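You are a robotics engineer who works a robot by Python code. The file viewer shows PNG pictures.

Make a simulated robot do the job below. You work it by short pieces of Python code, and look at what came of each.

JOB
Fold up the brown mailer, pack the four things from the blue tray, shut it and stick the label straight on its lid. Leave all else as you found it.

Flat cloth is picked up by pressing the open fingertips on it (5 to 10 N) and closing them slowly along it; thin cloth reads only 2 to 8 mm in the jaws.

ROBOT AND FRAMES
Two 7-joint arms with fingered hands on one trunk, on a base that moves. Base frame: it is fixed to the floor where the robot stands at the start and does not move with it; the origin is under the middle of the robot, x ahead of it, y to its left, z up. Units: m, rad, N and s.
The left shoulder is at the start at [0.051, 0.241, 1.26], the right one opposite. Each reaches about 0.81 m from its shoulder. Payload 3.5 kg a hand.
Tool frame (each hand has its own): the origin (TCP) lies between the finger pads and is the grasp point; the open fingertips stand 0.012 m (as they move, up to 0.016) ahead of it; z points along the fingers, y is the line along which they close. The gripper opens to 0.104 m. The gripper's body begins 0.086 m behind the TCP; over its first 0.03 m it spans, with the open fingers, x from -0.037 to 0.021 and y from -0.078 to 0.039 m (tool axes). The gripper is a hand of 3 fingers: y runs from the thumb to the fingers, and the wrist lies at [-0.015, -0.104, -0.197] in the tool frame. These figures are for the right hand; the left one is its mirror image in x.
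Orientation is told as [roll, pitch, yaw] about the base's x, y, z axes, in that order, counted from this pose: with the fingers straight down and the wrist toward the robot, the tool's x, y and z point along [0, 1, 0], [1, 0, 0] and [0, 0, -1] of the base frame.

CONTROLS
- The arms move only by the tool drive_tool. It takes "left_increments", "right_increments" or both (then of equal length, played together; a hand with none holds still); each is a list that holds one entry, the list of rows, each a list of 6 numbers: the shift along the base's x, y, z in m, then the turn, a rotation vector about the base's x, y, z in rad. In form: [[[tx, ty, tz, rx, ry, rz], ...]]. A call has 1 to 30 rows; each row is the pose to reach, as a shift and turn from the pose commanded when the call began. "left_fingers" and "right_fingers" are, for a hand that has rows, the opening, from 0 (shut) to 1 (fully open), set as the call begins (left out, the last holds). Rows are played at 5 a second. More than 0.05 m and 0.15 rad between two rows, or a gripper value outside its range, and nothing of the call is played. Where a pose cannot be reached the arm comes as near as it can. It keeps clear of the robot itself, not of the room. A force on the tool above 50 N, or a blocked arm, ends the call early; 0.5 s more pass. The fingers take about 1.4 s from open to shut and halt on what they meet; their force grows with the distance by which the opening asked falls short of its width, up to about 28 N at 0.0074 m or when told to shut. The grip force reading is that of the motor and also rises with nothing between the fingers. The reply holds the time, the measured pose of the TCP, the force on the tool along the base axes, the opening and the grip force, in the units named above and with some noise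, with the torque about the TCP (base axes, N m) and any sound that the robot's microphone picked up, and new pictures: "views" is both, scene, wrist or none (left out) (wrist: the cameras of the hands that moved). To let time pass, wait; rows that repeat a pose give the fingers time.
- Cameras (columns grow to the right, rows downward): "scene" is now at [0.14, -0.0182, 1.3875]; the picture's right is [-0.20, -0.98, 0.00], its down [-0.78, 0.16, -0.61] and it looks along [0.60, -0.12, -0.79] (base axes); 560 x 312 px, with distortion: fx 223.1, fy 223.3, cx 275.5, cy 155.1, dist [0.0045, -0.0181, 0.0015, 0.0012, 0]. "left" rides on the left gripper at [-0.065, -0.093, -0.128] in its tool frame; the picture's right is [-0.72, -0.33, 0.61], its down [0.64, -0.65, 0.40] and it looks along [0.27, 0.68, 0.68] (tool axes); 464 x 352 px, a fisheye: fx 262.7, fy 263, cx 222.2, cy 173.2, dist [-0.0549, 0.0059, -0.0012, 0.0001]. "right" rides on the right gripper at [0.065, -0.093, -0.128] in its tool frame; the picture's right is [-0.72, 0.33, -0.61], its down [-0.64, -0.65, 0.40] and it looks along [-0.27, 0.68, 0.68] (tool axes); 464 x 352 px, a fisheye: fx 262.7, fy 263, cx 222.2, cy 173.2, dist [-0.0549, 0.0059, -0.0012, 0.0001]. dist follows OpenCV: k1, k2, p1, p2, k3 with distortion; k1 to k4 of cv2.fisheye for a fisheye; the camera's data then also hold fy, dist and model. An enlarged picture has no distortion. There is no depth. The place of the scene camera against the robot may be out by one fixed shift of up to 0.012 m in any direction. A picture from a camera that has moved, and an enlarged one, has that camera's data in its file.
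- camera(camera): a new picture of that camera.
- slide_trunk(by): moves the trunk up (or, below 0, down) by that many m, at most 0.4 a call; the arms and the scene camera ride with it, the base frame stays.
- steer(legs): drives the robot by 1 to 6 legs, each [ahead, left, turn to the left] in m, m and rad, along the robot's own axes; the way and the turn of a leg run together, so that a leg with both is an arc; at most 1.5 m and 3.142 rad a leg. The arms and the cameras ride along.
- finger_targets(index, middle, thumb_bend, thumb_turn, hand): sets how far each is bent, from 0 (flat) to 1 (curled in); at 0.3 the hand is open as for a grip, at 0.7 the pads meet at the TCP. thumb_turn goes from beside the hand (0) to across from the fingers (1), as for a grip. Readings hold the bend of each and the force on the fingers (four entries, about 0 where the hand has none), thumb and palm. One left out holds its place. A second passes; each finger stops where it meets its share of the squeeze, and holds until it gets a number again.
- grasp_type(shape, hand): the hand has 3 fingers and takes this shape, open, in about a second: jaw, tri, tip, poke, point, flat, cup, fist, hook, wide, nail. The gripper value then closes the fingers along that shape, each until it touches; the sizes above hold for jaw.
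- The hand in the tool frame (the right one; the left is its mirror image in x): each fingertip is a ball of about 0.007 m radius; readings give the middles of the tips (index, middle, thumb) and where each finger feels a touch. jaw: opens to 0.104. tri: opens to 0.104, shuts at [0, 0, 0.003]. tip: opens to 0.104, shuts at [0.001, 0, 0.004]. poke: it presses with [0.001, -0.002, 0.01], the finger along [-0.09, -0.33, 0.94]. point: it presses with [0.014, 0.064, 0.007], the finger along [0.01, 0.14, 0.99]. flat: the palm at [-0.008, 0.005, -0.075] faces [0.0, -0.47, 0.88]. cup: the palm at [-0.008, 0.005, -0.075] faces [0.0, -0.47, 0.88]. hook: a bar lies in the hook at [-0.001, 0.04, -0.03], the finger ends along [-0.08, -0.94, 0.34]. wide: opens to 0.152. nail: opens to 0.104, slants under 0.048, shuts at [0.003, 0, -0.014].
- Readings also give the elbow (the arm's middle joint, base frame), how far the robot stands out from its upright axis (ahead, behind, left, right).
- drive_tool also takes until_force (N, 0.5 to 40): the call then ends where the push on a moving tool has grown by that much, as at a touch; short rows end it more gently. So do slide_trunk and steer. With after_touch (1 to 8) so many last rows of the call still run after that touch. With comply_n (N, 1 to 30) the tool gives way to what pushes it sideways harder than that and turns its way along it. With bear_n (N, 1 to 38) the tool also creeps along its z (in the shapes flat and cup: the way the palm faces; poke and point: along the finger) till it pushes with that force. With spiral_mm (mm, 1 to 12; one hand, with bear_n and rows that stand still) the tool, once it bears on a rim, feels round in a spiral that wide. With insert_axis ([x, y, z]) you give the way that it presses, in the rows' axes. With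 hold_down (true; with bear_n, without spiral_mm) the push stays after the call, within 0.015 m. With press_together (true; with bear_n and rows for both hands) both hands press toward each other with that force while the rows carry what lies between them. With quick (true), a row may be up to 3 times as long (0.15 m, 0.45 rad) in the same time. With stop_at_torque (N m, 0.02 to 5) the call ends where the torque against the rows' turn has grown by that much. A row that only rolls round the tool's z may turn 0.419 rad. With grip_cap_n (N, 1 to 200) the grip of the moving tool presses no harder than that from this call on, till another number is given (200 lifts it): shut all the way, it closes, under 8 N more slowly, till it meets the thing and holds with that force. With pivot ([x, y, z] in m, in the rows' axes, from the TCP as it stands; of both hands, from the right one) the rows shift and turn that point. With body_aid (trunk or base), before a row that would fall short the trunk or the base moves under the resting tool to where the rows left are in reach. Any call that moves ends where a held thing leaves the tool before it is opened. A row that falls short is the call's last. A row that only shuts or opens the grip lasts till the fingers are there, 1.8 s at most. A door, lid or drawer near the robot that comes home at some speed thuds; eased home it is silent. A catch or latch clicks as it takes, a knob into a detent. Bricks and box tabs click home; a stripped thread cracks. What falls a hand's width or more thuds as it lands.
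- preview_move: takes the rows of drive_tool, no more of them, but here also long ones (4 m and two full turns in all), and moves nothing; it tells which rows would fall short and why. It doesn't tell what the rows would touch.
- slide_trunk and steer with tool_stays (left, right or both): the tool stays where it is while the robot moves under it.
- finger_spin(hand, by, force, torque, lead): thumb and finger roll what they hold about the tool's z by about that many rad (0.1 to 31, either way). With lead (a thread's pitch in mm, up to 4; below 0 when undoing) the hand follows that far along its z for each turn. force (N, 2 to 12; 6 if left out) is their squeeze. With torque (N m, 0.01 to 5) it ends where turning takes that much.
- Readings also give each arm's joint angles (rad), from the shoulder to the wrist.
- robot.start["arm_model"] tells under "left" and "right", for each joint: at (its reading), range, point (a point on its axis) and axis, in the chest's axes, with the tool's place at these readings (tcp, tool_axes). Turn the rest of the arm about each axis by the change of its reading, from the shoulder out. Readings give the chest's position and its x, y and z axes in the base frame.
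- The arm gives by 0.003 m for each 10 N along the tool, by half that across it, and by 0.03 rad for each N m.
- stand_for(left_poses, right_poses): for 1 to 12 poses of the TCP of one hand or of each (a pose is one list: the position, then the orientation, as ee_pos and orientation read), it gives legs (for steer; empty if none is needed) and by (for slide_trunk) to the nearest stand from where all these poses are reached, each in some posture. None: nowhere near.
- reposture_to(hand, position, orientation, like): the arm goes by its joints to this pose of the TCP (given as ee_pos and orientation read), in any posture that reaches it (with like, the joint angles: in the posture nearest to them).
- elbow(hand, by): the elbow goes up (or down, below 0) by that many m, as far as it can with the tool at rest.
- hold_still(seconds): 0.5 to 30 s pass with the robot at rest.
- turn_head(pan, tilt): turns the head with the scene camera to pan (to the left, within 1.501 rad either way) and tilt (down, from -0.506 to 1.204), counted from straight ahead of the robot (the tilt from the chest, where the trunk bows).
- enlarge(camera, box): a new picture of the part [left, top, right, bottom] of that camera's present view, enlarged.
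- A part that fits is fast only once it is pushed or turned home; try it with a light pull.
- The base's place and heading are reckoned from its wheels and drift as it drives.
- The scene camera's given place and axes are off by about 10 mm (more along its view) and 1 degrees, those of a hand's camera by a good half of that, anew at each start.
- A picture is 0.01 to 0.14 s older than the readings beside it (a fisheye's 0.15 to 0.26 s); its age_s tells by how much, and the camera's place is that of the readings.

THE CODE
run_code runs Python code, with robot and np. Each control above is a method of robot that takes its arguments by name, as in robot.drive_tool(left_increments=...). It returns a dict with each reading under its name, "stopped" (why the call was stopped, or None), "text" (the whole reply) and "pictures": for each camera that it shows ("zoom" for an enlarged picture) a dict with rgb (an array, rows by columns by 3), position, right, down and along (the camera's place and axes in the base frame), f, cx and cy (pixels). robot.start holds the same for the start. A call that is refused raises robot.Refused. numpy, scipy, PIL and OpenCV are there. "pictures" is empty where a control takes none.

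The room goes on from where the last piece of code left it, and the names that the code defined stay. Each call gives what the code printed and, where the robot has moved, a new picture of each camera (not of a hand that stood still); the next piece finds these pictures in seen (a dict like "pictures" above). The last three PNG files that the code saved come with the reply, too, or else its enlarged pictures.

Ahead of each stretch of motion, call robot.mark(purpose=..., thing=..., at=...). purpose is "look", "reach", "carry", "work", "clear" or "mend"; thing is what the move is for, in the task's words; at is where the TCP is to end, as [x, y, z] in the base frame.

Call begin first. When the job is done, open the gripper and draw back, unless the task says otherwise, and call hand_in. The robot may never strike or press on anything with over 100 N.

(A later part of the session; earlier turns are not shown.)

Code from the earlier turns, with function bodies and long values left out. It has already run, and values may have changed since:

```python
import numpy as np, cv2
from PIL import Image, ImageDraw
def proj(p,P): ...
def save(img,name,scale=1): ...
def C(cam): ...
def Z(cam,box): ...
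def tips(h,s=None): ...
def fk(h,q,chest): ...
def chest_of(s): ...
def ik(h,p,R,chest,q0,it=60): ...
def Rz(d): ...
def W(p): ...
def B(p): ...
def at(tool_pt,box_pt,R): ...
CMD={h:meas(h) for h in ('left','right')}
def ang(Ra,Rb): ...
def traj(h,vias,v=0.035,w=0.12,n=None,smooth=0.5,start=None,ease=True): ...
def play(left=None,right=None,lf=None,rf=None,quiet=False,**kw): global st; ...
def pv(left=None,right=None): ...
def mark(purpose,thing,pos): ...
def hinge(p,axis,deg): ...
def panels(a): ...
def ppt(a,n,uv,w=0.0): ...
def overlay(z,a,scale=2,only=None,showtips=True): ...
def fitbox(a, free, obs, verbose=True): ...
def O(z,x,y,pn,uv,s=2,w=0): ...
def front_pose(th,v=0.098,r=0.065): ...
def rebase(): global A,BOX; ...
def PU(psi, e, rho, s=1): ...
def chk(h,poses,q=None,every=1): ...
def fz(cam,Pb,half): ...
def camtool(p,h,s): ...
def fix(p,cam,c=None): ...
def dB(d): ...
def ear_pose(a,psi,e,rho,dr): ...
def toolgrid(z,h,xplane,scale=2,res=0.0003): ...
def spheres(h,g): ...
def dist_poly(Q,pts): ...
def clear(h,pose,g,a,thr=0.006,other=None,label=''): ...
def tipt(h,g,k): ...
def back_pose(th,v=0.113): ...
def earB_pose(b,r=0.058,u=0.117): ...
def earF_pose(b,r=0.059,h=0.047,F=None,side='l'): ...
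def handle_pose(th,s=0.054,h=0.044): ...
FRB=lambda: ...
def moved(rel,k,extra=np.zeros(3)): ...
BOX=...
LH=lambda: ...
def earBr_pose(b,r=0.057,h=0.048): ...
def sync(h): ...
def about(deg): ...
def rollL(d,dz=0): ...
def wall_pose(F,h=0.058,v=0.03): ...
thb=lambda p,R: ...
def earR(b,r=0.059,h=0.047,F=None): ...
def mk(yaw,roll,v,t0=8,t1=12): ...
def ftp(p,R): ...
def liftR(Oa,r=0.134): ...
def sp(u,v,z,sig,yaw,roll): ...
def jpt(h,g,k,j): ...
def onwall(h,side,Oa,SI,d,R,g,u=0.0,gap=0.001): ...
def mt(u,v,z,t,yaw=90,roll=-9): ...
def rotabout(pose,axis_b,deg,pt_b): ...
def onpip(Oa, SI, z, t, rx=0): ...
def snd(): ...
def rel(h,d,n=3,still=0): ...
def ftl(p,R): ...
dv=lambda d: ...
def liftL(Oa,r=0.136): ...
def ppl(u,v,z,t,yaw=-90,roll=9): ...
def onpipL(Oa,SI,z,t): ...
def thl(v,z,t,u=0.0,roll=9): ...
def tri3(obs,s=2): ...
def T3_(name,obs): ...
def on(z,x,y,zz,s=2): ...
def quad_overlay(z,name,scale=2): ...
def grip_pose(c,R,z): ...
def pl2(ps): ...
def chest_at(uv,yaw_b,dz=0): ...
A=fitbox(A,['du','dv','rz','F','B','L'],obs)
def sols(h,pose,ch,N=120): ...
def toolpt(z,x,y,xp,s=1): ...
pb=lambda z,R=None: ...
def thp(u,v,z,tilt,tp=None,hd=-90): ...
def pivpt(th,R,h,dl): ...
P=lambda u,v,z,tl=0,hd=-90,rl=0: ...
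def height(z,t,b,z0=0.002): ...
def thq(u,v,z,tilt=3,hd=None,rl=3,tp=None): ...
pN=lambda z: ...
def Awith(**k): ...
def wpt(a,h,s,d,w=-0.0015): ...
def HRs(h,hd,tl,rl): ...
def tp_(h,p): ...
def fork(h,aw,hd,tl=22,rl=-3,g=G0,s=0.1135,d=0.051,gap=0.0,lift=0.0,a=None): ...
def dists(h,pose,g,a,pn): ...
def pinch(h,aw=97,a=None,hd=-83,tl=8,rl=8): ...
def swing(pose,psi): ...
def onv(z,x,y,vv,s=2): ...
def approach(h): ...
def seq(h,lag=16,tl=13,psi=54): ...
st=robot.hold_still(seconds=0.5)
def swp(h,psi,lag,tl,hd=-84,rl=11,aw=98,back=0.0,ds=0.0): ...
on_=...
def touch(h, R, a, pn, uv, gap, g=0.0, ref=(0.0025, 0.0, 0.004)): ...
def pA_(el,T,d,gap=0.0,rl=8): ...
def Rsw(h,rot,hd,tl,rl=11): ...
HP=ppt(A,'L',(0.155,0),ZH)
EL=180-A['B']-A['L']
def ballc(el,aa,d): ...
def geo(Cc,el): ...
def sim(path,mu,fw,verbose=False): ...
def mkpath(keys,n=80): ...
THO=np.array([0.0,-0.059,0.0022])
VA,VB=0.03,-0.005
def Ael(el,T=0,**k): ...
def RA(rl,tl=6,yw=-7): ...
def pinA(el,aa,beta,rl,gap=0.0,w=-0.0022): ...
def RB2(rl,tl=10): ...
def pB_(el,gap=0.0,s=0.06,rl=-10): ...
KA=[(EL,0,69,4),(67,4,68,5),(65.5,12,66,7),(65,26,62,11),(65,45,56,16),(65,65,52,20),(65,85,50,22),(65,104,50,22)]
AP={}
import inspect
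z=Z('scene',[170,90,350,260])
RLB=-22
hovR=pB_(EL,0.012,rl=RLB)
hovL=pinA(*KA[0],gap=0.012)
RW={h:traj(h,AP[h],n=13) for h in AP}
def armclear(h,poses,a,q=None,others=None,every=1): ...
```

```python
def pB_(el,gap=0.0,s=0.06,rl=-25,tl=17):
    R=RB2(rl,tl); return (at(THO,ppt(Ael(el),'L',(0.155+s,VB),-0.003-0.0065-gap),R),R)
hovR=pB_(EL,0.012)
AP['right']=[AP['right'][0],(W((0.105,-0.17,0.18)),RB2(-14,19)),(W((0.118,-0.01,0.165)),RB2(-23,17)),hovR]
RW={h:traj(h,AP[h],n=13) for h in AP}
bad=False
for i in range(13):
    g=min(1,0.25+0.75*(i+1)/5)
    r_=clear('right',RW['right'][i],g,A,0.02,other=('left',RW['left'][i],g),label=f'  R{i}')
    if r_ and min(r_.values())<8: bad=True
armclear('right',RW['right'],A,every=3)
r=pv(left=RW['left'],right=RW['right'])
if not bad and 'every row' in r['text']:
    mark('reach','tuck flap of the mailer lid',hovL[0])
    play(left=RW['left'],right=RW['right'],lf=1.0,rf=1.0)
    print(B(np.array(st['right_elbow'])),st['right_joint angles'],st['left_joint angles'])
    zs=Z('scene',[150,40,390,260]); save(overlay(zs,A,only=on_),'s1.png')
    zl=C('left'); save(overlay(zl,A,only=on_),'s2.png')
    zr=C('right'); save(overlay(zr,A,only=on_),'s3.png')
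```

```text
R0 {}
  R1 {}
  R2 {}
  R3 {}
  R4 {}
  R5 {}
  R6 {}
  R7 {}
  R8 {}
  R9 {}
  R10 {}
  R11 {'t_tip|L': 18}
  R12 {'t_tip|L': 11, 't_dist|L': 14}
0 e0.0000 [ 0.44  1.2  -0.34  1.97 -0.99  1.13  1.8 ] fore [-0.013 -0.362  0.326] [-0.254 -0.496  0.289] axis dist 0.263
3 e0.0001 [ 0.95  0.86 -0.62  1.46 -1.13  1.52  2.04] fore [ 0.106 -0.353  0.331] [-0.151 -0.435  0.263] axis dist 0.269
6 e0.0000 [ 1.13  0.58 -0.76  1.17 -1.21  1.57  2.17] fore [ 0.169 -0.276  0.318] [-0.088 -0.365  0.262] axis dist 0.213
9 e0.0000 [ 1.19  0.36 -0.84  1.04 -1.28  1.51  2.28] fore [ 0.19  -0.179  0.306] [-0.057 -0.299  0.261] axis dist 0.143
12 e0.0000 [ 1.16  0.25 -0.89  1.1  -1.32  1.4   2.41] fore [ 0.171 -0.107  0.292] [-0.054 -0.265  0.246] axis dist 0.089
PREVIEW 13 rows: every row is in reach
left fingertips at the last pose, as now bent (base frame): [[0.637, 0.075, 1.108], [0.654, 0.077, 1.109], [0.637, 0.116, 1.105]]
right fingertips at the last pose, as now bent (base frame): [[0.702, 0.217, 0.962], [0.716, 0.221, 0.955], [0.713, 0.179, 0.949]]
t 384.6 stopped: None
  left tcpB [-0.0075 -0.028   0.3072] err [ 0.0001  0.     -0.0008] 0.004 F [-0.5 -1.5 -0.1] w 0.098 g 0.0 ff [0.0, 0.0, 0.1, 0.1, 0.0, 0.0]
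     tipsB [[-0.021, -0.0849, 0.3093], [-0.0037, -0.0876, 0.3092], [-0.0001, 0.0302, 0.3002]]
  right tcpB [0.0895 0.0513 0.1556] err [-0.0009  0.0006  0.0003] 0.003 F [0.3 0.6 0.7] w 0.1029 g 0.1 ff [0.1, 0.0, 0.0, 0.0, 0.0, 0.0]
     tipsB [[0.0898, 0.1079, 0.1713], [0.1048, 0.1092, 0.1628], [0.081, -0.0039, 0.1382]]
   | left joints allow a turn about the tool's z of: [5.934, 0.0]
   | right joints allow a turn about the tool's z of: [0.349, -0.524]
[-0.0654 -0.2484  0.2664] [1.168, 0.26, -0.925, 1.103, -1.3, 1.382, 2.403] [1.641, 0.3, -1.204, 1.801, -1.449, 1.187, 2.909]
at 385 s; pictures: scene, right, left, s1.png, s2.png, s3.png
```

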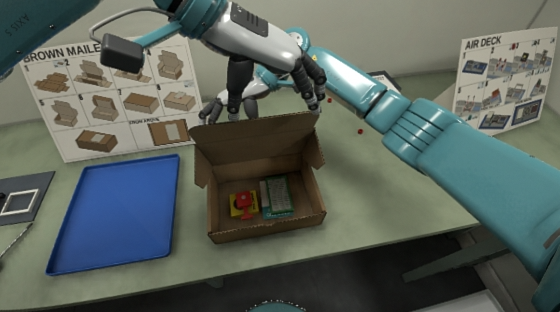

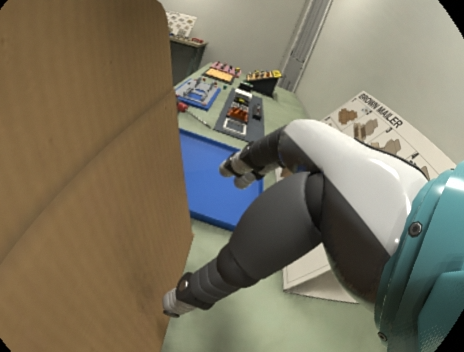

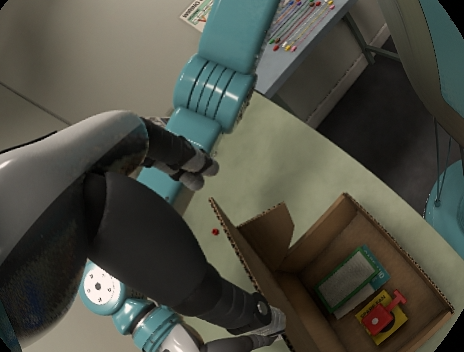

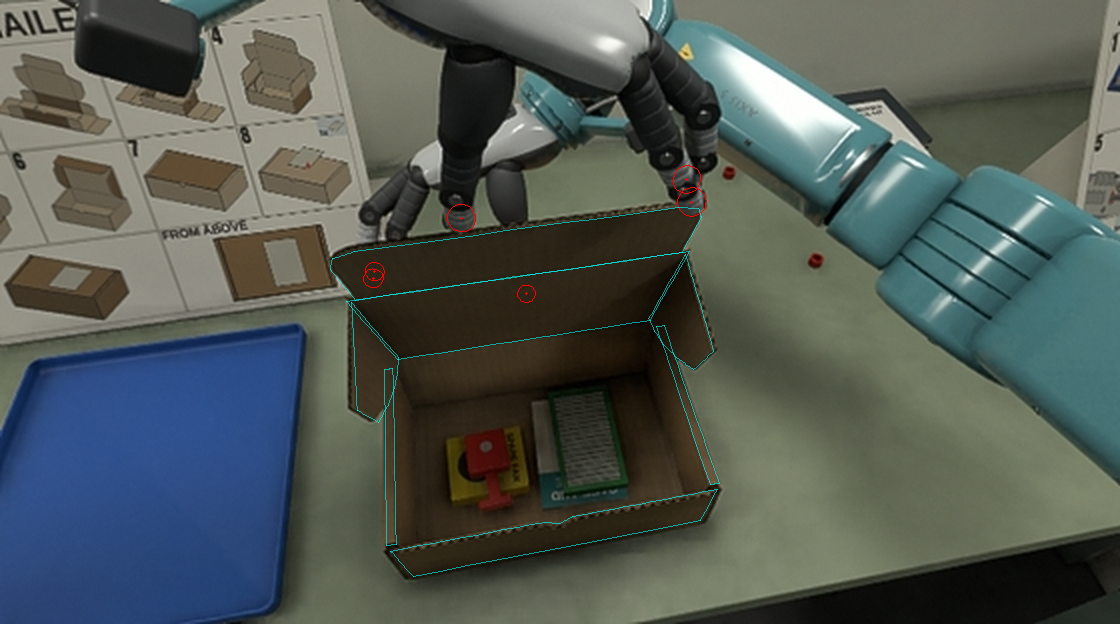

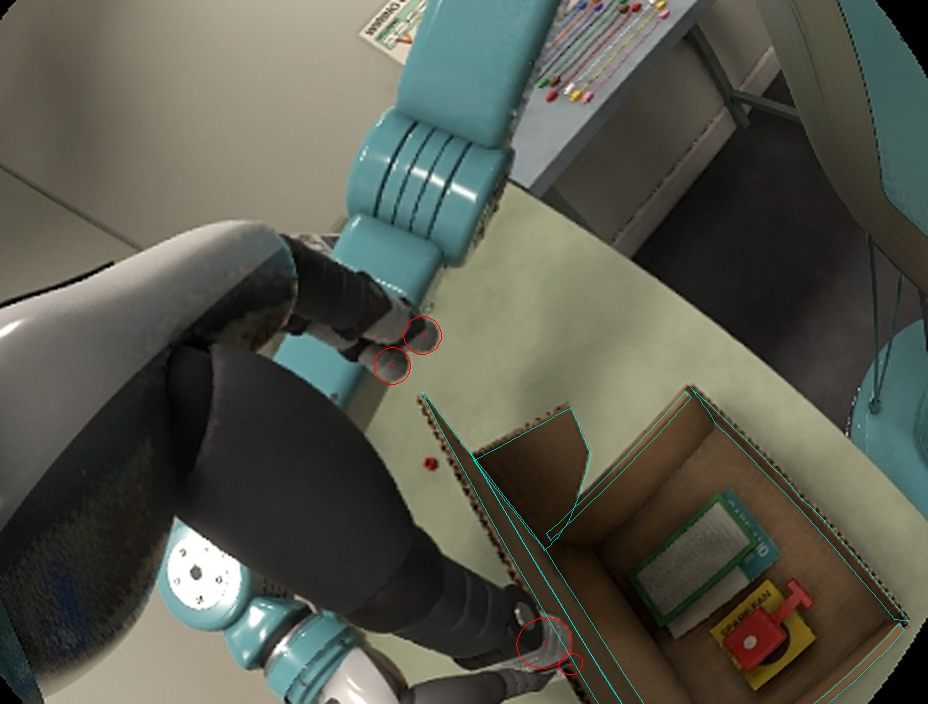

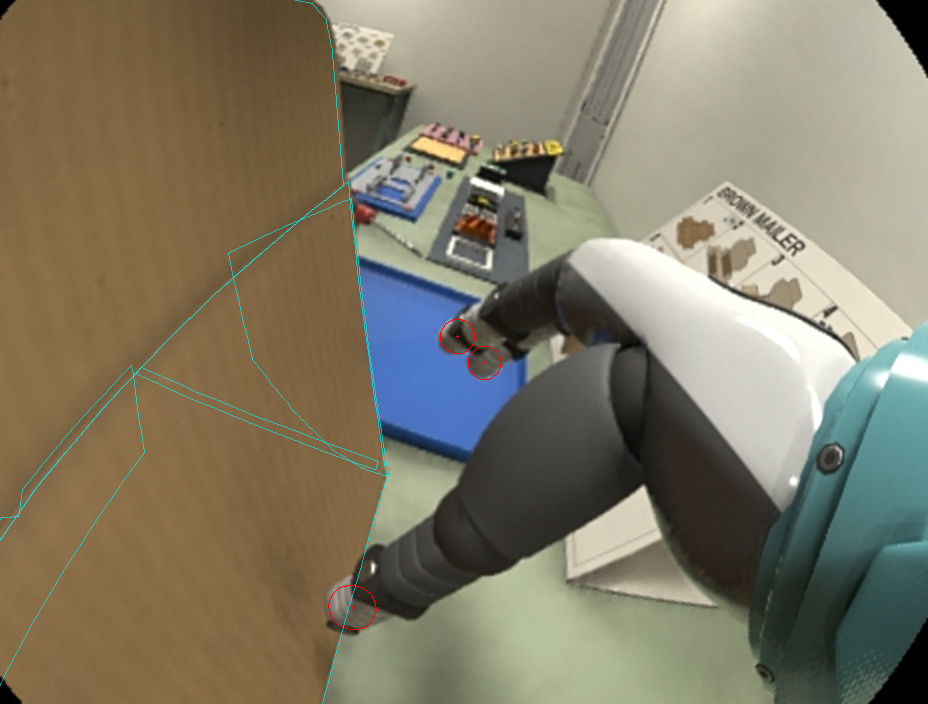

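```python
def edge_draw(z,a,ws=(0,-0.003)):
    im=Image.fromarray(overlay(z,a,only=['none'])); d=ImageDraw.Draw(im,'RGBA')
    for w,c in zip(ws,((0,255,255,200),(255,255,0,200))):
        seg=W(np.array([ppt(a,'T',(0.378,v),w) for v in np.linspace(-0.09,0.09,20)]))
        d.line([tuple(x) for x in (proj(z,seg)+.5)*2-.5],fill=c)
    return np.array(im)
z1=Z('left',[190,180,340,350]); save(edge_draw(z1,A),'s1.png')
z2=fz('scene',(0.003,0.03,0.29),30); save(edge_draw(z2,A),'s2.png')
```

```text
at 385 s; pictures: s1.png, s2.png
```

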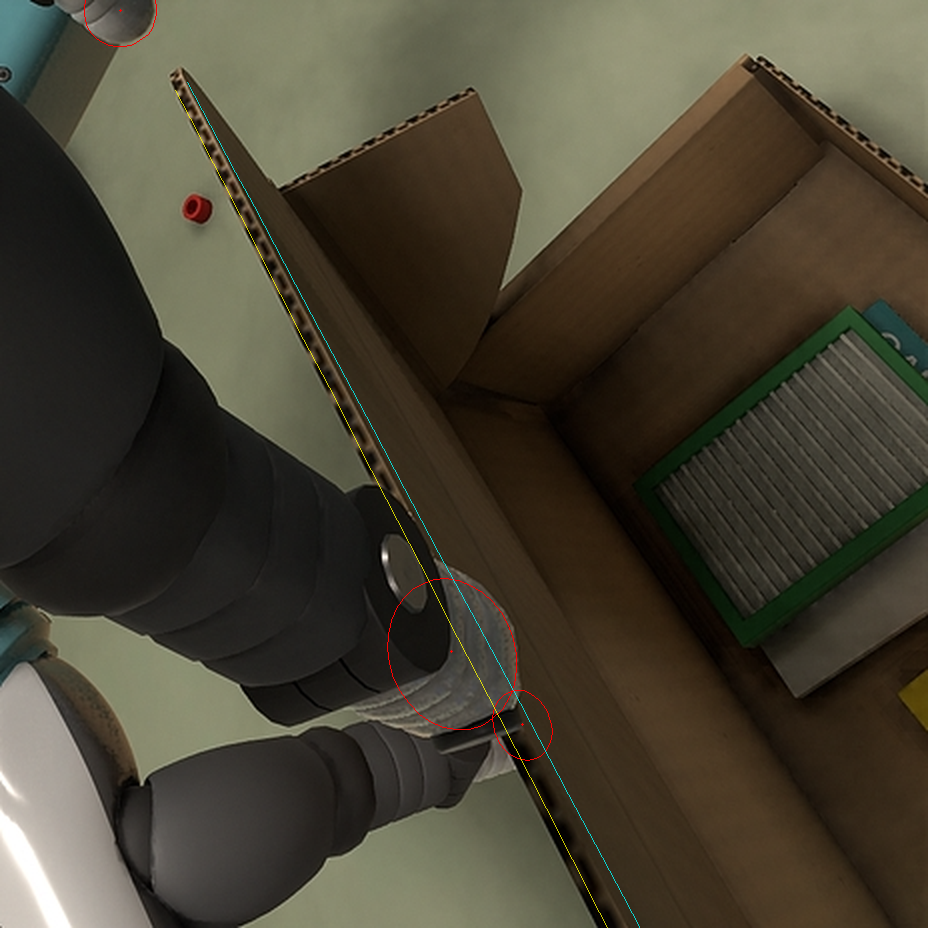

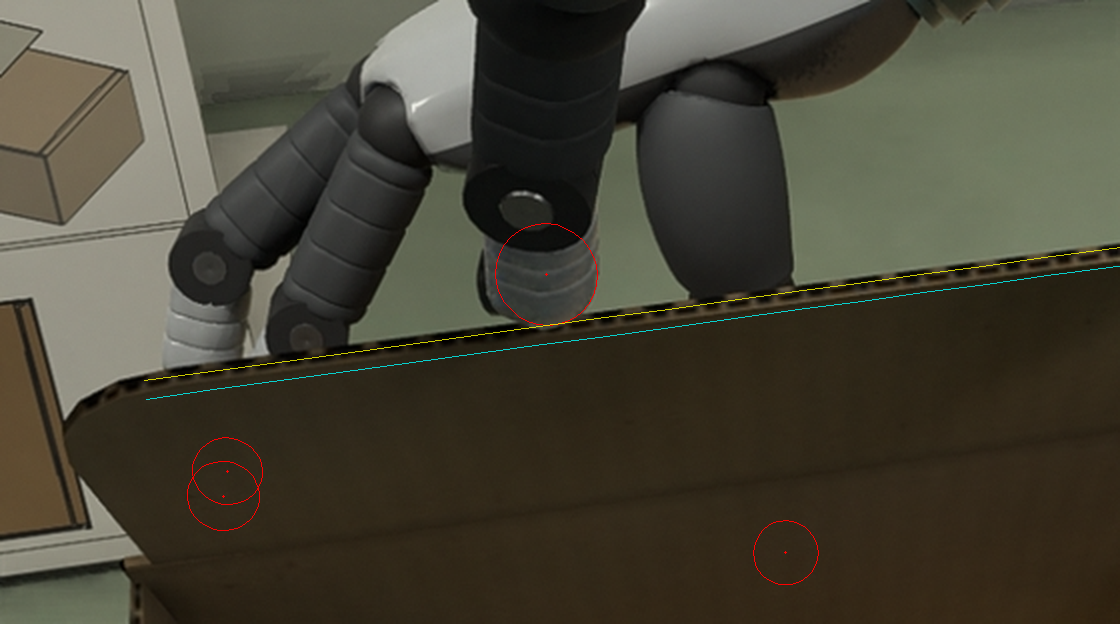

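```python
WP=-0.0029
gs=[0.008,0.004,0.002,0.0005,-0.001,-0.002,-0.003,-0.004]
Lr=[pinA(*KA[0],gap=g,w=WP) for g in gs]
Rr=[pB_(EL,g) for g in np.linspace(0.010,0.005,len(gs))]
mark('reach','tuck flap of the mailer lid',Lr[3][0])
play(left=Lr,right=Rr,until_force=2.0)
def thumb_rel(a=None):
    a=a or A; t=B(tips('left'))[2]; T=panels(a)['T'][0]; l=(t-T[:3,3])@T[:3,:3]; return (l-[0.378,0,0]).round(4)
print('thumb rel tuck tip',thumb_rel())
z1=Z('left',[190,180,340,350]); save(edge_draw(z1,A),'s1.png')
z2=fz('scene',(0.003,0.03,0.29),30); save(edge_draw(z2,A),'s2.png')
```

```text
t 386.4 stopped: stopped in row 6 (left hand): the force on the tool changed by as much as was asked; the commanded pose now lies on the row's line, as far along as the tool got
  left tcpB [-0.0023 -0.0282  0.2983] err [-0.001  -0.0002  0.0049] 0.004 F [-0.9  0.6  0.4] w 0.098 g 0.0 ff [0.1, 0.0, 0.1, 0.1, 1.0, 0.0]
     tipsB [[-0.0157, -0.0851, 0.3004], [0.0015, -0.0879, 0.3003], [0.0054, 0.0309, 0.2921]]
  right tcpB [0.0872 0.0526 0.1537] err [0.0034 0.0018 0.0009] 0.003 F [-0.4  0.2  0.6] w 0.1029 g 0.1 ff [0.1, 0.0, 0.1, 0.1, 0.0, 0.1]
     tipsB [[0.0876, 0.1092, 0.1694], [0.1026, 0.1105, 0.1609], [0.0788, -0.0027, 0.1363]]
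   | left_touch: [-, -, [0.0026, -0.0612, 0.0076]]
   | left joints allow a turn about the tool's z of: [5.934, 0.0]
   | right joints allow a turn about the tool's z of: [0.349, -0.524]
   | stopped in row 6 (left hand): the force on the tool changed by as much as was asked; the commanded pose now lies on the row's line, as far along as the tool got
thumb rel tuck tip [ 0.0085  0.0309 -0.0042]
at 386 s; pictures: scene, right, left, s1.png, s2.png
```

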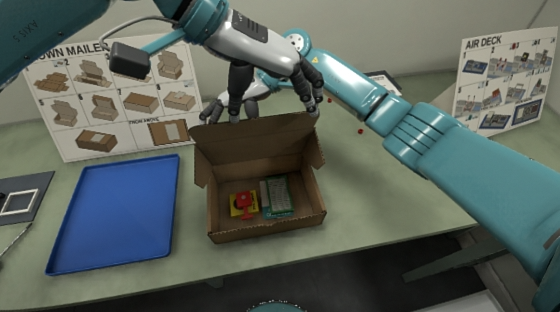

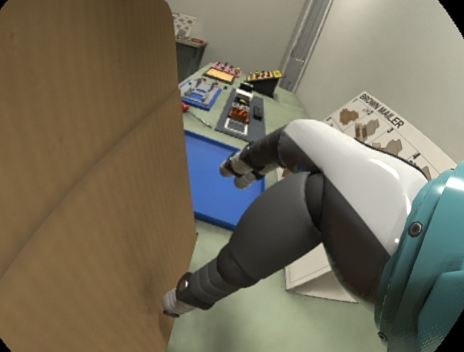

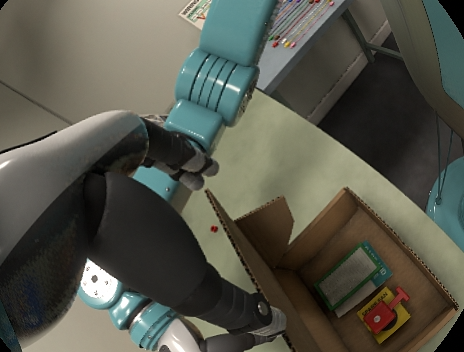

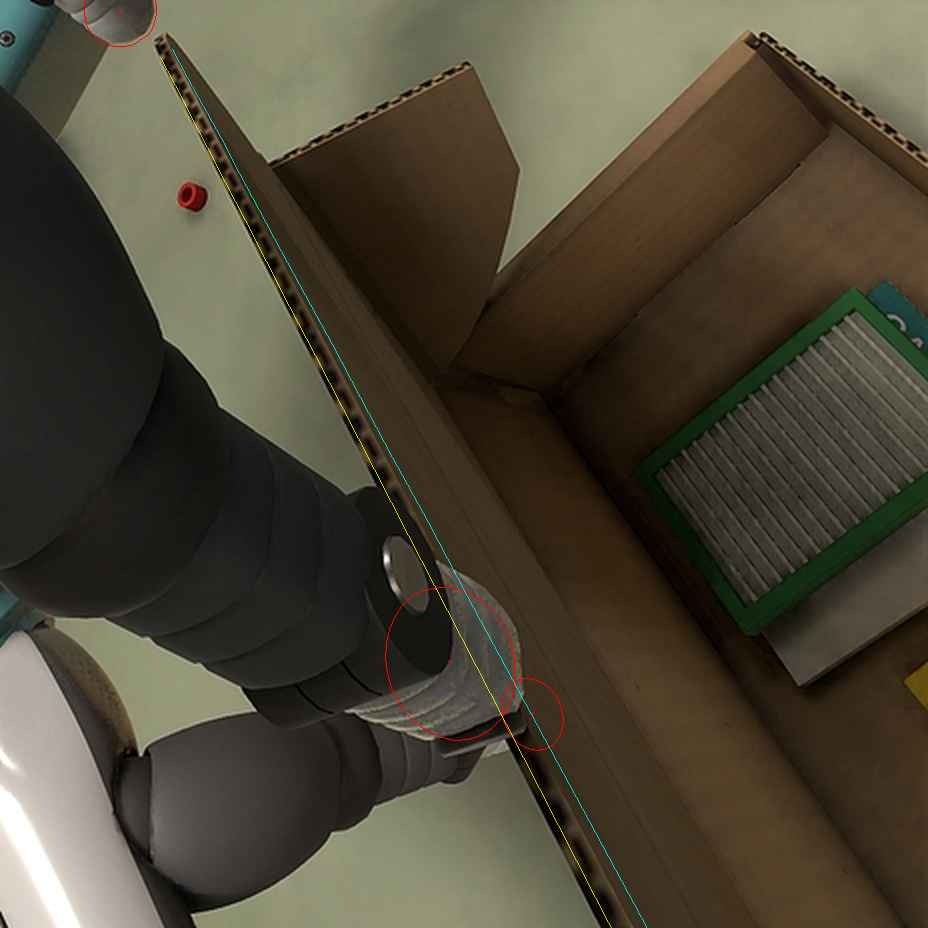

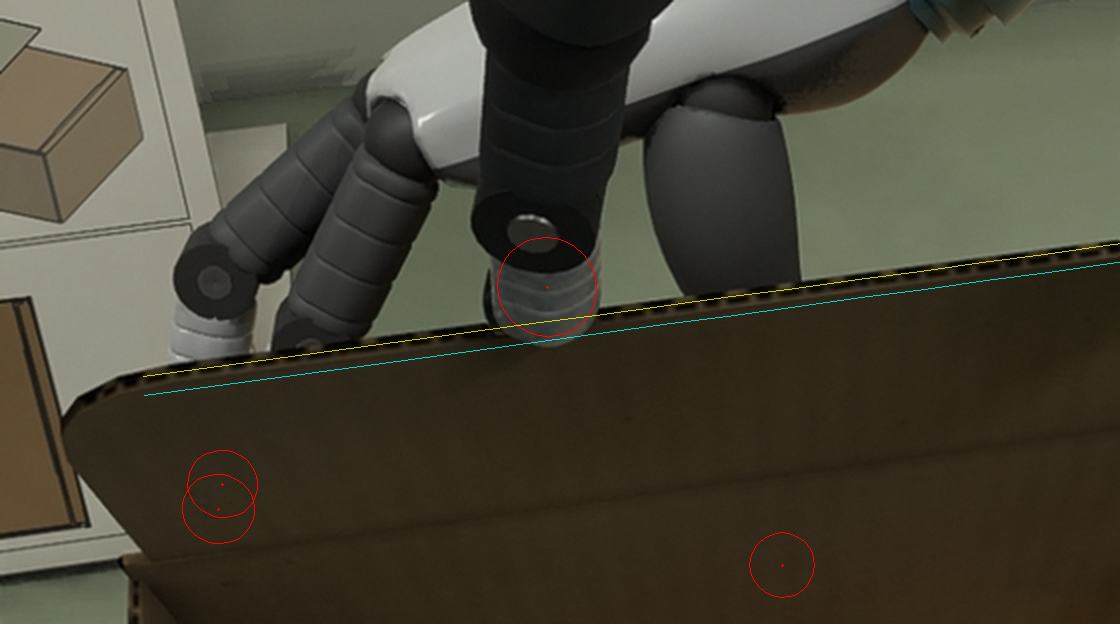

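```python
p0,R0_=pinA(*KA[0],gap=0,w=WP)
d0=B(CMD['left'][0])-B(p0); e=np.radians(EL)
rad0=d0@np.array([-np.cos(e),0,np.sin(e)]); tan0=d0@np.array([np.sin(e),0,np.cos(e)])
print(d0,rad0,tan0,ang(R0_,CMD['left'][1]))
def pinP(el,aa,rl,push):
    p,R=pinA(el,aa,69-(rl-4),rl,w=WP); tip=ppt(Ael(el,aa),'T',(0.378,0),0)-HP; tip[1]=0; er=tip/np.linalg.norm(tip); et=np.array([er[2],0,-er[0]])
    return (p+dv(er*(rad0-push)+et*tan0+np.array([0,d0[1],0])),R)
K1=[(68,0.3,5,.0002),(65.5,1,7.5,.0005),(62.5,2.5,10.5,.0008),(59.5,4,13.5,.0011),(57,6,16,.0014),(55.5,9,17.5,.0017),(55,13,18,.0019),(55,18,18.5,.002),(55,24,19,.002),(55,29,19,.002),(55,32,19,.002)]
L1=[pinP(*k) for k in K1]
KR=[(69,.006,.055),(68,.005,.044),(66,.004,.031),(63,.003,.020),(59,.0015,.014),(56,.0005,.012)]+[(55,0,.012)]*5
R1=[pB_(el,g,s) for el,g,s in KR]
for i in (0,2,4,6,10):
    a=Ael(K1[i][0],K1[i][1]); clear('left',L1[i],1.0,a,0.012,other=('right',R1[i],1.0),label=f'L{i}'); clear('right',R1[i],1.0,a,0.015,label='   R')
armclear('right',R1,[Ael(k[0],k[1]) for k in K1],every=2)
r=pv(left=L1,right=R1)
K2=[(55,45,20,.002),(55,65,21,.002),(55,85,21,.0015),(54,104,20,.001),(45,104,16,0),(35,104,12,0),(27,104,8,0)]
L2=[pinP(*k) for k in K2]; chk('left',L1[::3]+L2)
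print([B(p).round(4) for p,R in R1])
```

```text
[ 0.0004 -0.0002  0.0012] 0.0009979622639074788 0.0007920360557363496 0.0
L0 {'t_tip|T': -1, 't_dist|T': 4, 'm_tip|T': 11}
   R {'t_tip|L': 6, 't_dist|L': 9}
L2 {'t_tip|T': -1, 't_dist|T': 3, 'm_tip|T': 10}
   R {'t_tip|L': 5, 't_dist|L': 9}
L4 {'t_tip|T': -2, 't_dist|T': 3, 'm_tip|T': 10}
   R {'t_tip|L': 1, 't_dist|L': 5, 't_tip|B': 10, 't_dist|B': 14}
L6 {'t_tip|T': -2, 't_dist|T': 2, 'm_tip|T': 9}
   R {'t_tip|L': -1, 't_dist|L': 3, 't_tip|B': 7, 't_dist|B': 11}
L10 {'t_tip|T': -2, 't_dist|T': 2, 'm_tip|T': 9}
   R {'t_tip|L': -1, 't_dist|L': 3, 't_tip|B': 7, 't_dist|B': 11}
0 e0.0001 [ 1.14  0.26 -0.89  1.12 -1.33  1.39  2.4 ] fore [ 0.167 -0.107  0.285] [-0.057 -0.266  0.242] axis dist 0.089
2 e0.0000 [ 1.12  0.23 -0.9   1.04 -1.33  1.39  2.33] fore [ 0.172 -0.107  0.262] [-0.06  -0.258  0.236] axis dist 0.090
4 e0.0001 [ 1.11  0.21 -0.91  0.98 -1.34  1.38  2.27] fore [ 0.174 -0.107  0.246] [-0.062 -0.253  0.233] axis dist 0.092
6 e0.0000 [ 1.11  0.22 -0.91  0.98 -1.34  1.38  2.27] fore [ 0.173 -0.107  0.243] [-0.063 -0.253  0.231] axis dist 0.095
8 e0.0000 [ 1.11  0.22 -0.91  0.98 -1.34  1.38  2.27] fore [ 0.173 -0.107  0.243] [-0.063 -0.253  0.231] axis dist 0.095
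10 e0.0000 [ 1.11  0.22 -0.91  0.98 -1.34  1.38  2.27] fore [ 0.173 -0.107  0.243] [-0.063 -0.253  0.231] axis dist 0.095
PREVIEW 11 rows: every row is in reach
left fingertips at the last pose, as now bent (base frame): [[0.574, 0.018, 1.039], [0.59, 0.019, 1.044], [0.564, 0.135, 1.036]]
right fingertips at the last pose, as now bent (base frame): [[0.699, 0.25, 0.924], [0.713, 0.257, 0.916], [0.721, 0.141, 0.891]]
0 0.0001 [ 1.62  0.31 -1.22  1.82 -1.48  1.17  2.9 ] elb [-0.04  0.35  0.39] wr [0.006 0.094 0.483] cam [-0.069  0.085  0.409]
1 0.0000 [ 1.28  0.18 -0.94  2.07 -1.9   1.49  3.  ] elb [-0.06  0.32  0.3 ] wr [-0.057  0.094  0.464] cam [-0.12   0.085  0.379]
2 0.0001 [ 1.1   0.09 -0.89  2.21 -2.11  1.66  2.98] elb [-0.08  0.29  0.25] wr [-0.094  0.094  0.444] cam [-0.151  0.085  0.354]
3 0.0000 [ 1.06  0.11 -0.94  2.26 -2.17  1.64  2.99] elb [-0.09  0.3   0.24] wr [-0.109  0.094  0.427] cam [-0.164  0.085  0.337]
4 0.0000 [ 1.01  0.13 -0.98  2.29 -2.23  1.61  2.99] elb [-0.09  0.3   0.22] wr [-0.119  0.094  0.408] cam [-0.172  0.085  0.317]
5 0.0000 [ 0.96  0.17 -1.04  2.3  -2.3   1.56  2.96] elb [-0.11  0.31  0.21] wr [-0.123  0.094  0.384] cam [-0.175  0.085  0.291]
6 0.0000 [ 0.92  0.2  -1.06  2.27 -2.34  1.49  2.9 ] elb [-0.12  0.32  0.2 ] wr [-0.115  0.094  0.361] cam [-0.167  0.085  0.269]
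7 0.0000 [ 0.89  0.23 -1.07  2.21 -2.33  1.43  2.84] elb [-0.12  0.33  0.2 ] wr [-0.099  0.094  0.342] cam [-0.153  0.085  0.25 ]
8 0.0000 [ 0.84  0.24 -1.08  2.19 -2.31  1.4   2.84] elb [-0.13  0.33  0.19] wr [-0.097  0.094  0.324] cam [-0.157  0.085  0.236]
9 0.0000 [ 0.8   0.26 -1.09  2.14 -2.29  1.35  2.81] elb [-0.14  0.34  0.18] wr [-0.09   0.094  0.3  ] cam [-0.156  0.085  0.217]
10 0.0000 [ 0.77  0.27 -1.09  2.08 -2.24  1.31  2.78] elb [-0.15  0.34  0.17] wr [-0.079  0.094  0.28 ] cam [-0.151  0.085  0.202]
[array([0.0863, 0.0508, 0.1485]), array([0.0885, 0.0508, 0.1378]), array([0.0913, 0.0508, 0.1253]), array([0.0936, 0.0508, 0.1149]), array([0.0938, 0.0508, 0.109 ]), array([0.0932, 0.0508, 0.1069]), array([0.0926, 0.0508, 0.1066]), array([0.0926, 0.0508, 0.1066]), array([0.0926, 0.0508, 0.1066]), array([0.0926, 0.0508, 0.1066]), array([0.0926, 0.0508, 0.1066])]
at 386 s; pictures: scene
```

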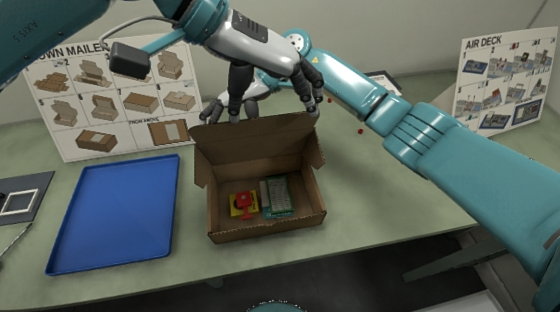

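```python
def pinP(el,aa,rl,push,yw=-7):
    p,R=pinA(el,aa,69-(rl-4)-min(12,max(0,69.3-el+aa-(rl-4))),rl,w=WP+0.0012*0)
    ball=p+R@THO
    # rolling on the edge's flat shifts the contact outward
    roll=np.radians(min(12,max(0,69.3-el+aa-(rl-4))))*0.006; t=np.radians(el-aa)
    ball=ball+dv(roll*np.array([np.sin(t),0,np.cos(t)]))
    tip=ppt(Ael(el,aa),'T',(0.378,0),0)-HP; tip[1]=0; er=tip/np.linalg.norm(tip); et=np.array([er[2],0,-er[0]])
    ball=ball+dv(er*(rad0-push)+et*tan0+np.array([0,d0[1],0])); R=RA(rl,6,yw)
    return (ball-R@THO,R)
K1=[(68,0.3,4.5,.0002,-8),(65.5,1,5.5,.0005,-10),(62.5,2.5,6.5,.0008,-12),(59.5,4,7.5,.0011,-14),(57,6,8.5,.0014,-16),(55.5,9,9,.0017,-17),(55,13,9.5,.0019,-18),(55,18,10,.002,-19),(55,24,10.5,.002,-20),(55,29,11,.002,-20),(55,32,11,.002,-20)]
L1=[pinP(*k) for k in K1]
K2=[(55,45,12,.002,-20),(55,65,14,.002,-20),(55,85,15,.0015,-20),(54,104,15,.001,-18),(45,104,13,0,-15),(35,104,10,0,-12),(27,104,8,0,-10)]
L2=[pinP(*k) for k in K2]; chk('left',L1[::2]+L2)
hb=lambda P_:(lambda b:(round(float(np.hypot(b[0],b[2])),4),round(float(np.degrees(np.arctan2(b[2],-b[0]))),1)))(B(P_[0]+P_[1]@THO)-HP)
print(hb(CMD['left']),[hb(x) for x in L1])
for i in (0,4,10):
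    a=Ael(K1[i][0],K1[i][1]); clear('left',L1[i],1.0,a,0.014,other=('right',R1[i],1.0),label=f'L{i}')
r=pv(left=L1,right=R1)
```

```text
0 0.0000 [ 1.62  0.3  -1.21  1.8  -1.46  1.18  2.88] elb [-0.04  0.35  0.39] wr [0.009 0.093 0.483] cam [-0.067  0.086  0.409]
1 0.0000 [ 1.6   0.31 -1.23  1.91 -1.49  1.16  2.89] elb [-0.04  0.36  0.38] wr [-0.015  0.091  0.473] cam [-0.089  0.09   0.397]
2 0.0000 [ 1.59  0.32 -1.26  2.   -1.53  1.15  2.89] elb [-0.04  0.36  0.38] wr [-0.04   0.089  0.46 ] cam [-0.111  0.093  0.381]
3 0.0000 [ 1.57  0.32 -1.28  2.06 -1.56  1.13  2.9 ] elb [-0.05  0.36  0.37] wr [-0.053  0.088  0.45 ] cam [-0.123  0.095  0.37 ]
4 0.0000 [ 1.56  0.32 -1.3   2.09 -1.59  1.12  2.9 ] elb [-0.05  0.36  0.37] wr [-0.063  0.087  0.44 ] cam [-0.131  0.097  0.359]
5 0.0000 [ 1.54  0.32 -1.32  2.12 -1.63  1.11  2.92] elb [-0.05  0.36  0.36] wr [-0.07   0.087  0.432] cam [-0.137  0.097  0.35 ]
6 0.0000 [ 1.52  0.33 -1.36  2.15 -1.7   1.09  2.94] elb [-0.05  0.36  0.36] wr [-0.078  0.087  0.417] cam [-0.144  0.097  0.333]
7 0.0000 [ 1.48  0.34 -1.41  2.18 -1.81  1.07  2.96] elb [-0.05  0.36  0.34] wr [-0.086  0.087  0.392] cam [-0.149  0.097  0.307]
8 0.0000 [ 1.44  0.34 -1.46  2.16 -1.87  1.04  2.93] elb [-0.05  0.36  0.33] wr [-0.083  0.087  0.369] cam [-0.144  0.097  0.283]
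9 0.0000 [ 1.4   0.36 -1.48  2.12 -1.92  1.    2.91] elb [-0.06  0.37  0.32] wr [-0.073  0.088  0.348] cam [-0.134  0.095  0.262]
10 0.0000 [ 1.34  0.36 -1.51  2.13 -2.    0.98  2.98] elb [-0.06  0.37  0.3 ] wr [-0.08   0.09   0.327] cam [-0.145  0.092  0.242]
11 0.0001 [ 1.27  0.37 -1.52  2.1  -2.05  0.95  3.  ] elb [-0.07  0.37  0.28] wr [-0.079  0.091  0.301] cam [-0.149  0.09   0.22 ]
12 0.0000 [ 1.2   0.38 -1.52  2.07 -2.08  0.93  3.  ] elb [-0.08  0.37  0.27] wr [-0.077  0.092  0.279] cam [-0.149  0.088  0.201]
(0.23, 69.9) [(0.2298, 68.5), (0.2295, 65.8), (0.2292, 62.4), (0.2289, 59.0), (0.2286, 56.0), (0.228, 53.6), (0.2273, 51.9), (0.2263, 50.4), (0.2247, 48.6), (0.2229, 47.1), (0.2217, 46.2)]
L0 {'t_tip|T': -1, 't_dist|T': 4, 'm_tip|T': 12}
L4 {'t_tip|T': -2, 't_dist|T': 3}
L10 {'t_tip|T': -2, 't_dist|T': 3}
PREVIEW 11 rows: every row is in reach
left fingertips at the last pose, as now bent (base frame): [[0.549, 0.018, 1.038], [0.565, 0.016, 1.04], [0.564, 0.135, 1.037]]
right fingertips at the last pose, as now bent (base frame): [[0.699, 0.25, 0.924], [0.713, 0.257, 0.916], [0.721, 0.141, 0.891]]
at 386 s; pictures: scene
```

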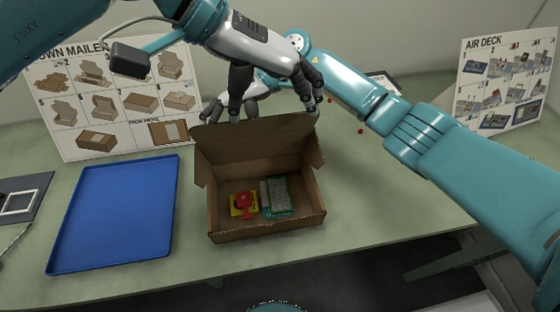

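```python
mark('work','tuck flap of the mailer lid',L1[-1][0])
play(left=L1[:7],right=R1[:7])
a=Ael(55,13)
zs=Z('scene',[160,80,360,260]); save(overlay(zs,a,only=on_),'s1.png')
zl=Z('left',[180,120,420,350]); save(overlay(zl,a,only=on_),'s2.png')
zr=C('right'); save(overlay(zr,a,only=on_),'s3.png')
```

```text
t 388.1 stopped: None
  left tcpB [-0.0747 -0.0243  0.2589] err [0.0003 0.0015 0.0003] 0.005 F [ 0.1 -0.2  0. ] w 0.0978 g 0.0 ff [0.1, 0.1, 0.1, 0.0, 0.1, 0.1]
     tipsB [[-0.0989, -0.0776, 0.2578], [-0.0826, -0.0836, 0.2592], [-0.0557, 0.0316, 0.2553]]
  right tcpB [0.0926 0.0506 0.1074] err [ 0.     -0.0002  0.0008] 0.007 F [ 0.3 -0.1  0.9] w 0.1029 g 0.1 ff [0.0, 0.1, 0.0, 0.1, 1.0, 0.0]
     tipsB [[0.0926, 0.1071, 0.1231], [0.1076, 0.1085, 0.1146], [0.0844, -0.0048, 0.09]]
   | right_touch: [-, -, [0.0043, -0.0675, 0.0068]]
   | left joints allow a turn about the tool's z of: [4.887, 0.0]
   | right joints allow a turn about the tool's z of: [0.349, -0.349]
at 389 s; pictures: scene, right, left, s1.png, s2.png, s3.png
```

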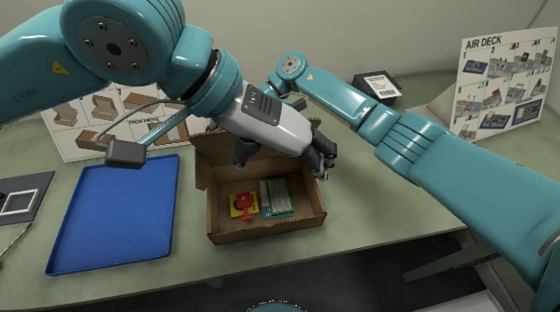

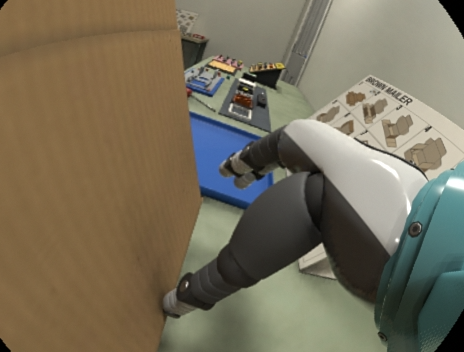

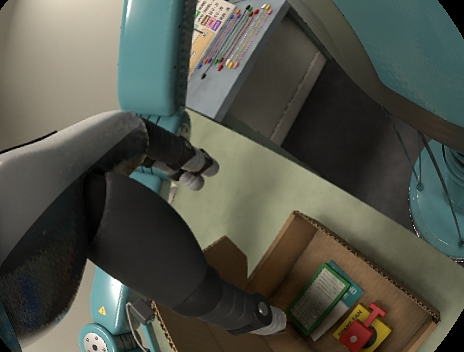

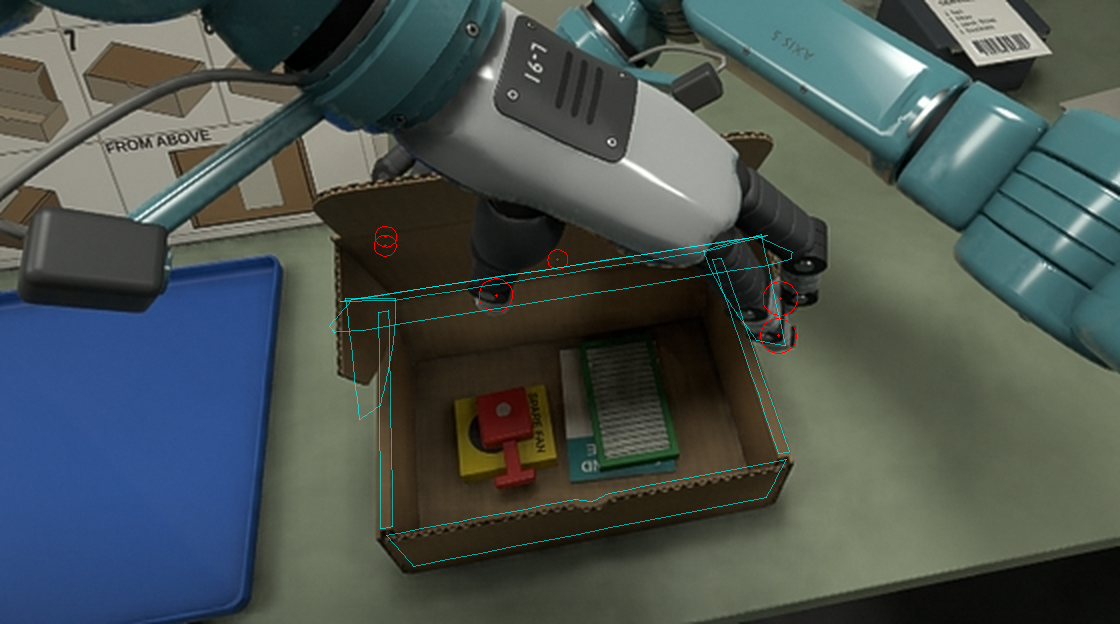

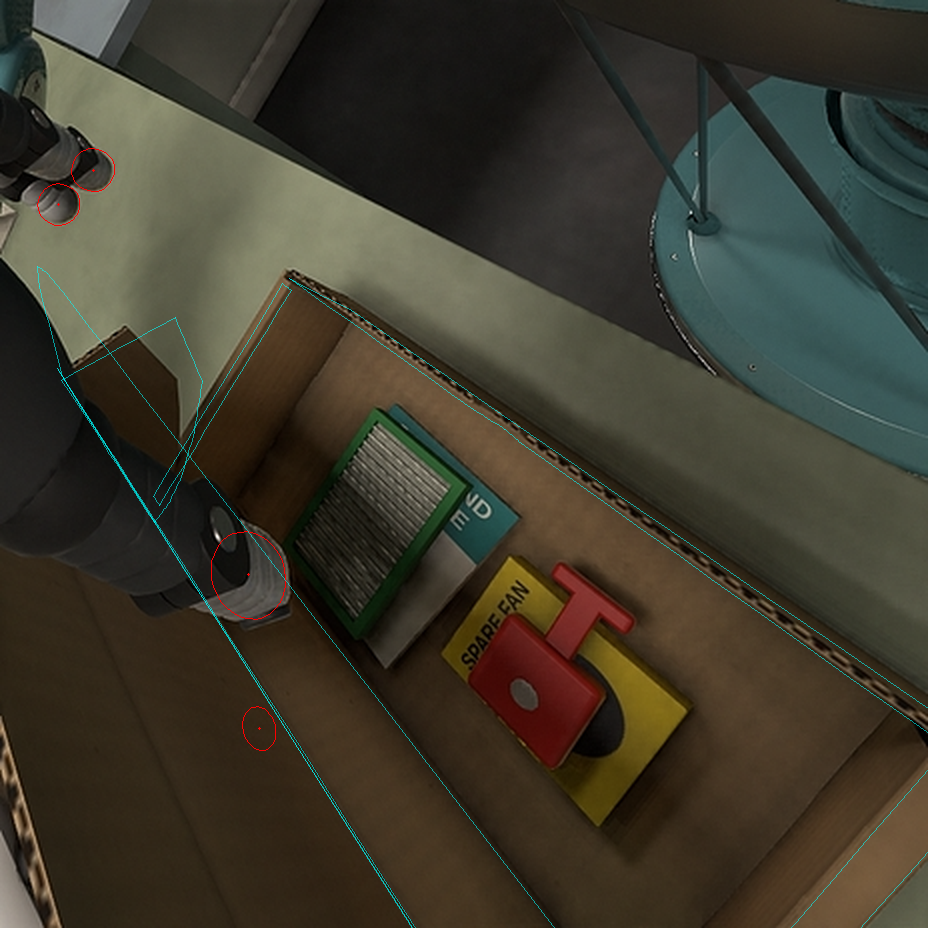

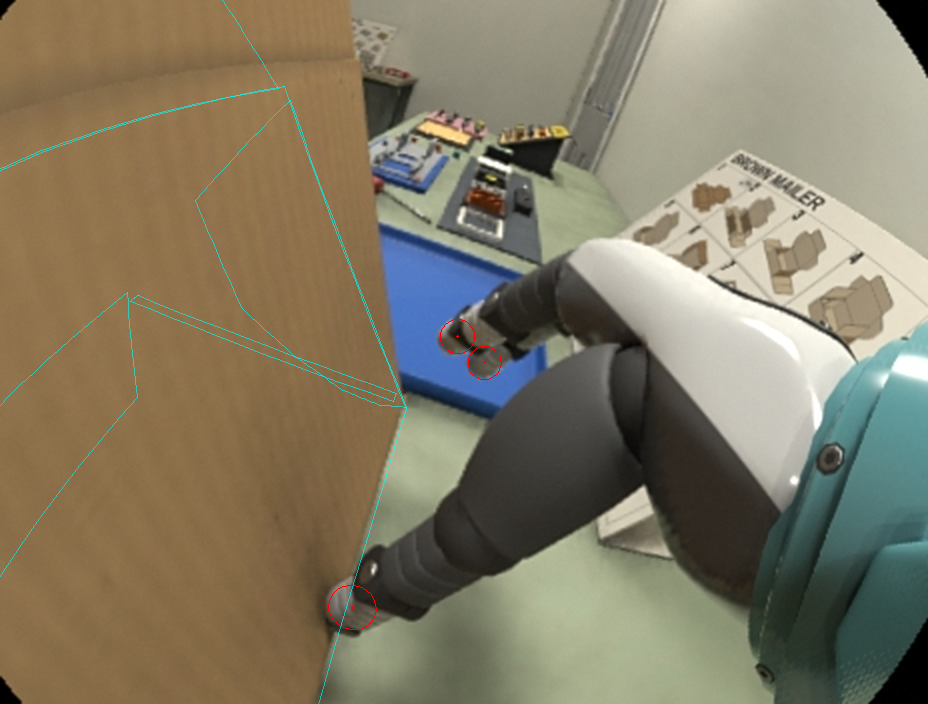

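```python
zs=Z('scene',[180,160,350,255]); save(overlay(zs,A,only=on_,showtips=False),'s1.png')
zl=Z('left',[250,190,450,350]); save(overlay(zl,A,only=on_,showtips=False),'s2.png')
zs2=Z('scene',[180,100,350,195]); save(overlay(zs2,A,only=on_,showtips=False),'s3.png')
for n in ('F','B','L','T','Wl','Wr','Sl','Sr','Il','Ir'):
    T,pts=panels(A)[n]; print(n,pts[:,:2].round(4).tolist()); print('    ',(pts@T[:3,:3].T+T[:3,3]).round(4).tolist())
print(on_)
```

```text
F [[-0.079, -0.1205], [-0.079, 0.1205], [-0.154, 0.1205], [-0.154, 0.01], [-0.1436, 0.0], [-0.154, -0.01], [-0.154, -0.1205]]
     [[-0.0777, -0.1205, -0.0012], [-0.0777, 0.1205, -0.0012], [-0.0816, 0.1205, 0.0737], [-0.0816, 0.01, 0.0737], [-0.0811, 0.0, 0.0633], [-0.0816, -0.01, 0.0737], [-0.0816, -0.1205, 0.0737]]
B [[0.079, -0.1205], [0.079, 0.1205], [0.155, 0.1205], [0.155, -0.1205]]
     [[0.0777, -0.1205, -0.0012], [0.0777, 0.1205, -0.0012], [0.0833, 0.1205, 0.0746], [0.0833, -0.1205, 0.0746]]
L [[0.155, -0.1125], [0.155, 0.1125], [0.3085, 0.1125], [0.3085, -0.1125]]
     [[0.0833, -0.1125, 0.074], [0.0833, 0.1125, 0.074], [0.029, 0.1125, 0.2176], [0.029, -0.1125, 0.2176]]
T [[0.3085, -0.107], [0.3085, 0.107], [0.36, 0.107], [0.373, 0.102], [0.378, 0.089], [0.378, -0.089], [0.373, -0.102], [0.36, -0.107]]
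     [[0.029, -0.107, 0.2176], [0.029, 0.107, 0.2176], [0.0108, 0.107, 0.2658], [0.0062, 0.102, 0.2779], [0.0045, 0.089, 0.2826], [0.0045, -0.089, 0.2826], [0.0062, -0.102, 0.2779], [0.0108, -0.107, 0.2658]]
Wl [[0.157, 0.1125], [0.1595, 0.126], [0.17, 0.142], [0.192, 0.16], [0.2217, 0.178], [0.2788, 0.178], [0.302, 0.1125]]
     [[0.0837, 0.1112, 0.0763], [0.0703, 0.1128, 0.0739], [0.0517, 0.1147, 0.0781], [0.0272, 0.1168, 0.0924], [-0.0, 0.1189, 0.1138], [-0.0202, 0.1189, 0.1672], [0.0324, 0.1112, 0.2119]]
Wr [[0.157, -0.1125], [0.1595, -0.126], [0.17, -0.142], [0.192, -0.16], [0.2217, -0.178], [0.2788, -0.178], [0.302, -0.1125]]
     [[0.0836, -0.1112, 0.0763], [0.0703, -0.1134, 0.0739], [0.0518, -0.116, 0.0782], [0.0274, -0.1189, 0.0925], [0.0003, -0.1219, 0.114], [-0.0199, -0.1219, 0.1674], [0.0324, -0.1112, 0.2119]]
Sl [[-0.0765, 0.1985], [0.0765, 0.1985], [0.0765, 0.2055], [-0.0765, 0.2055]]
     [[-0.0765, 0.124, 0.0719], [0.0765, 0.124, 0.0719], [0.0765, 0.117, 0.0719], [-0.0765, 0.117, 0.0719]]
Sr [[-0.0765, -0.1985], [0.0765, -0.1985], [0.0765, -0.2055], [-0.0765, -0.2055]]
     [[-0.0765, -0.124, 0.0719], [0.0765, -0.124, 0.0719], [0.0765, -0.117, 0.0719], [-0.0765, -0.117, 0.0719]]
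Il [[-0.0765, 0.2055], [0.0765, 0.2055], [0.073, 0.278], [0.056, 0.278], [0.054, 0.281], [0.03, 0.281], [0.028, 0.278], [-0.028, 0.278], [-0.03, 0.281], [-0.054, 0.281], [-0.056, 0.278], [-0.073, 0.278]]
     [[-0.0765, 0.1183, 0.0732], [0.0765, 0.1183, 0.0732], [0.073, 0.1183, 0.0007], [0.056, 0.1183, 0.0007], [0.054, 0.1183, -0.0023], [0.03, 0.1183, -0.0023], [0.028, 0.1183, 0.0007], [-0.028, 0.1183, 0.0007], [-0.03, 0.1183, -0.0023], [-0.054, 0.1183, -0.0023], [-0.056, 0.1183, 0.0007], [-0.073, 0.1183, 0.0007]]
Ir [[-0.0765, -0.2055], [0.0765, -0.2055], [0.073, -0.278], [0.056, -0.278], [0.054, -0.281], [0.03, -0.281], [0.028, -0.278], [-0.028, -0.278], [-0.03, -0.281], [-0.054, -0.281], [-0.056, -0.278], [-0.073, -0.278]]
     [[-0.0765, -0.1183, 0.0732], [0.0765, -0.1183, 0.0732], [0.073, -0.1183, 0.0007], [0.056, -0.1183, 0.0007], [0.054, -0.1183, -0.0023], [0.03, -0.1183, -0.0023], [0.028, -0.1183, 0.0007], [-0.028, -0.1183, 0.0007], [-0.03, -0.1183, -0.0023], [-0.054, -0.1183, -0.0023], [-0.056, -0.1183, 0.0007], [-0.073, -0.1183, 0.0007]]
['L', 'T', 'Wl', 'Wr', 'Sl', 'Sr', 'F']
at 392 s; pictures: s1.png, s2.png, s3.png
```

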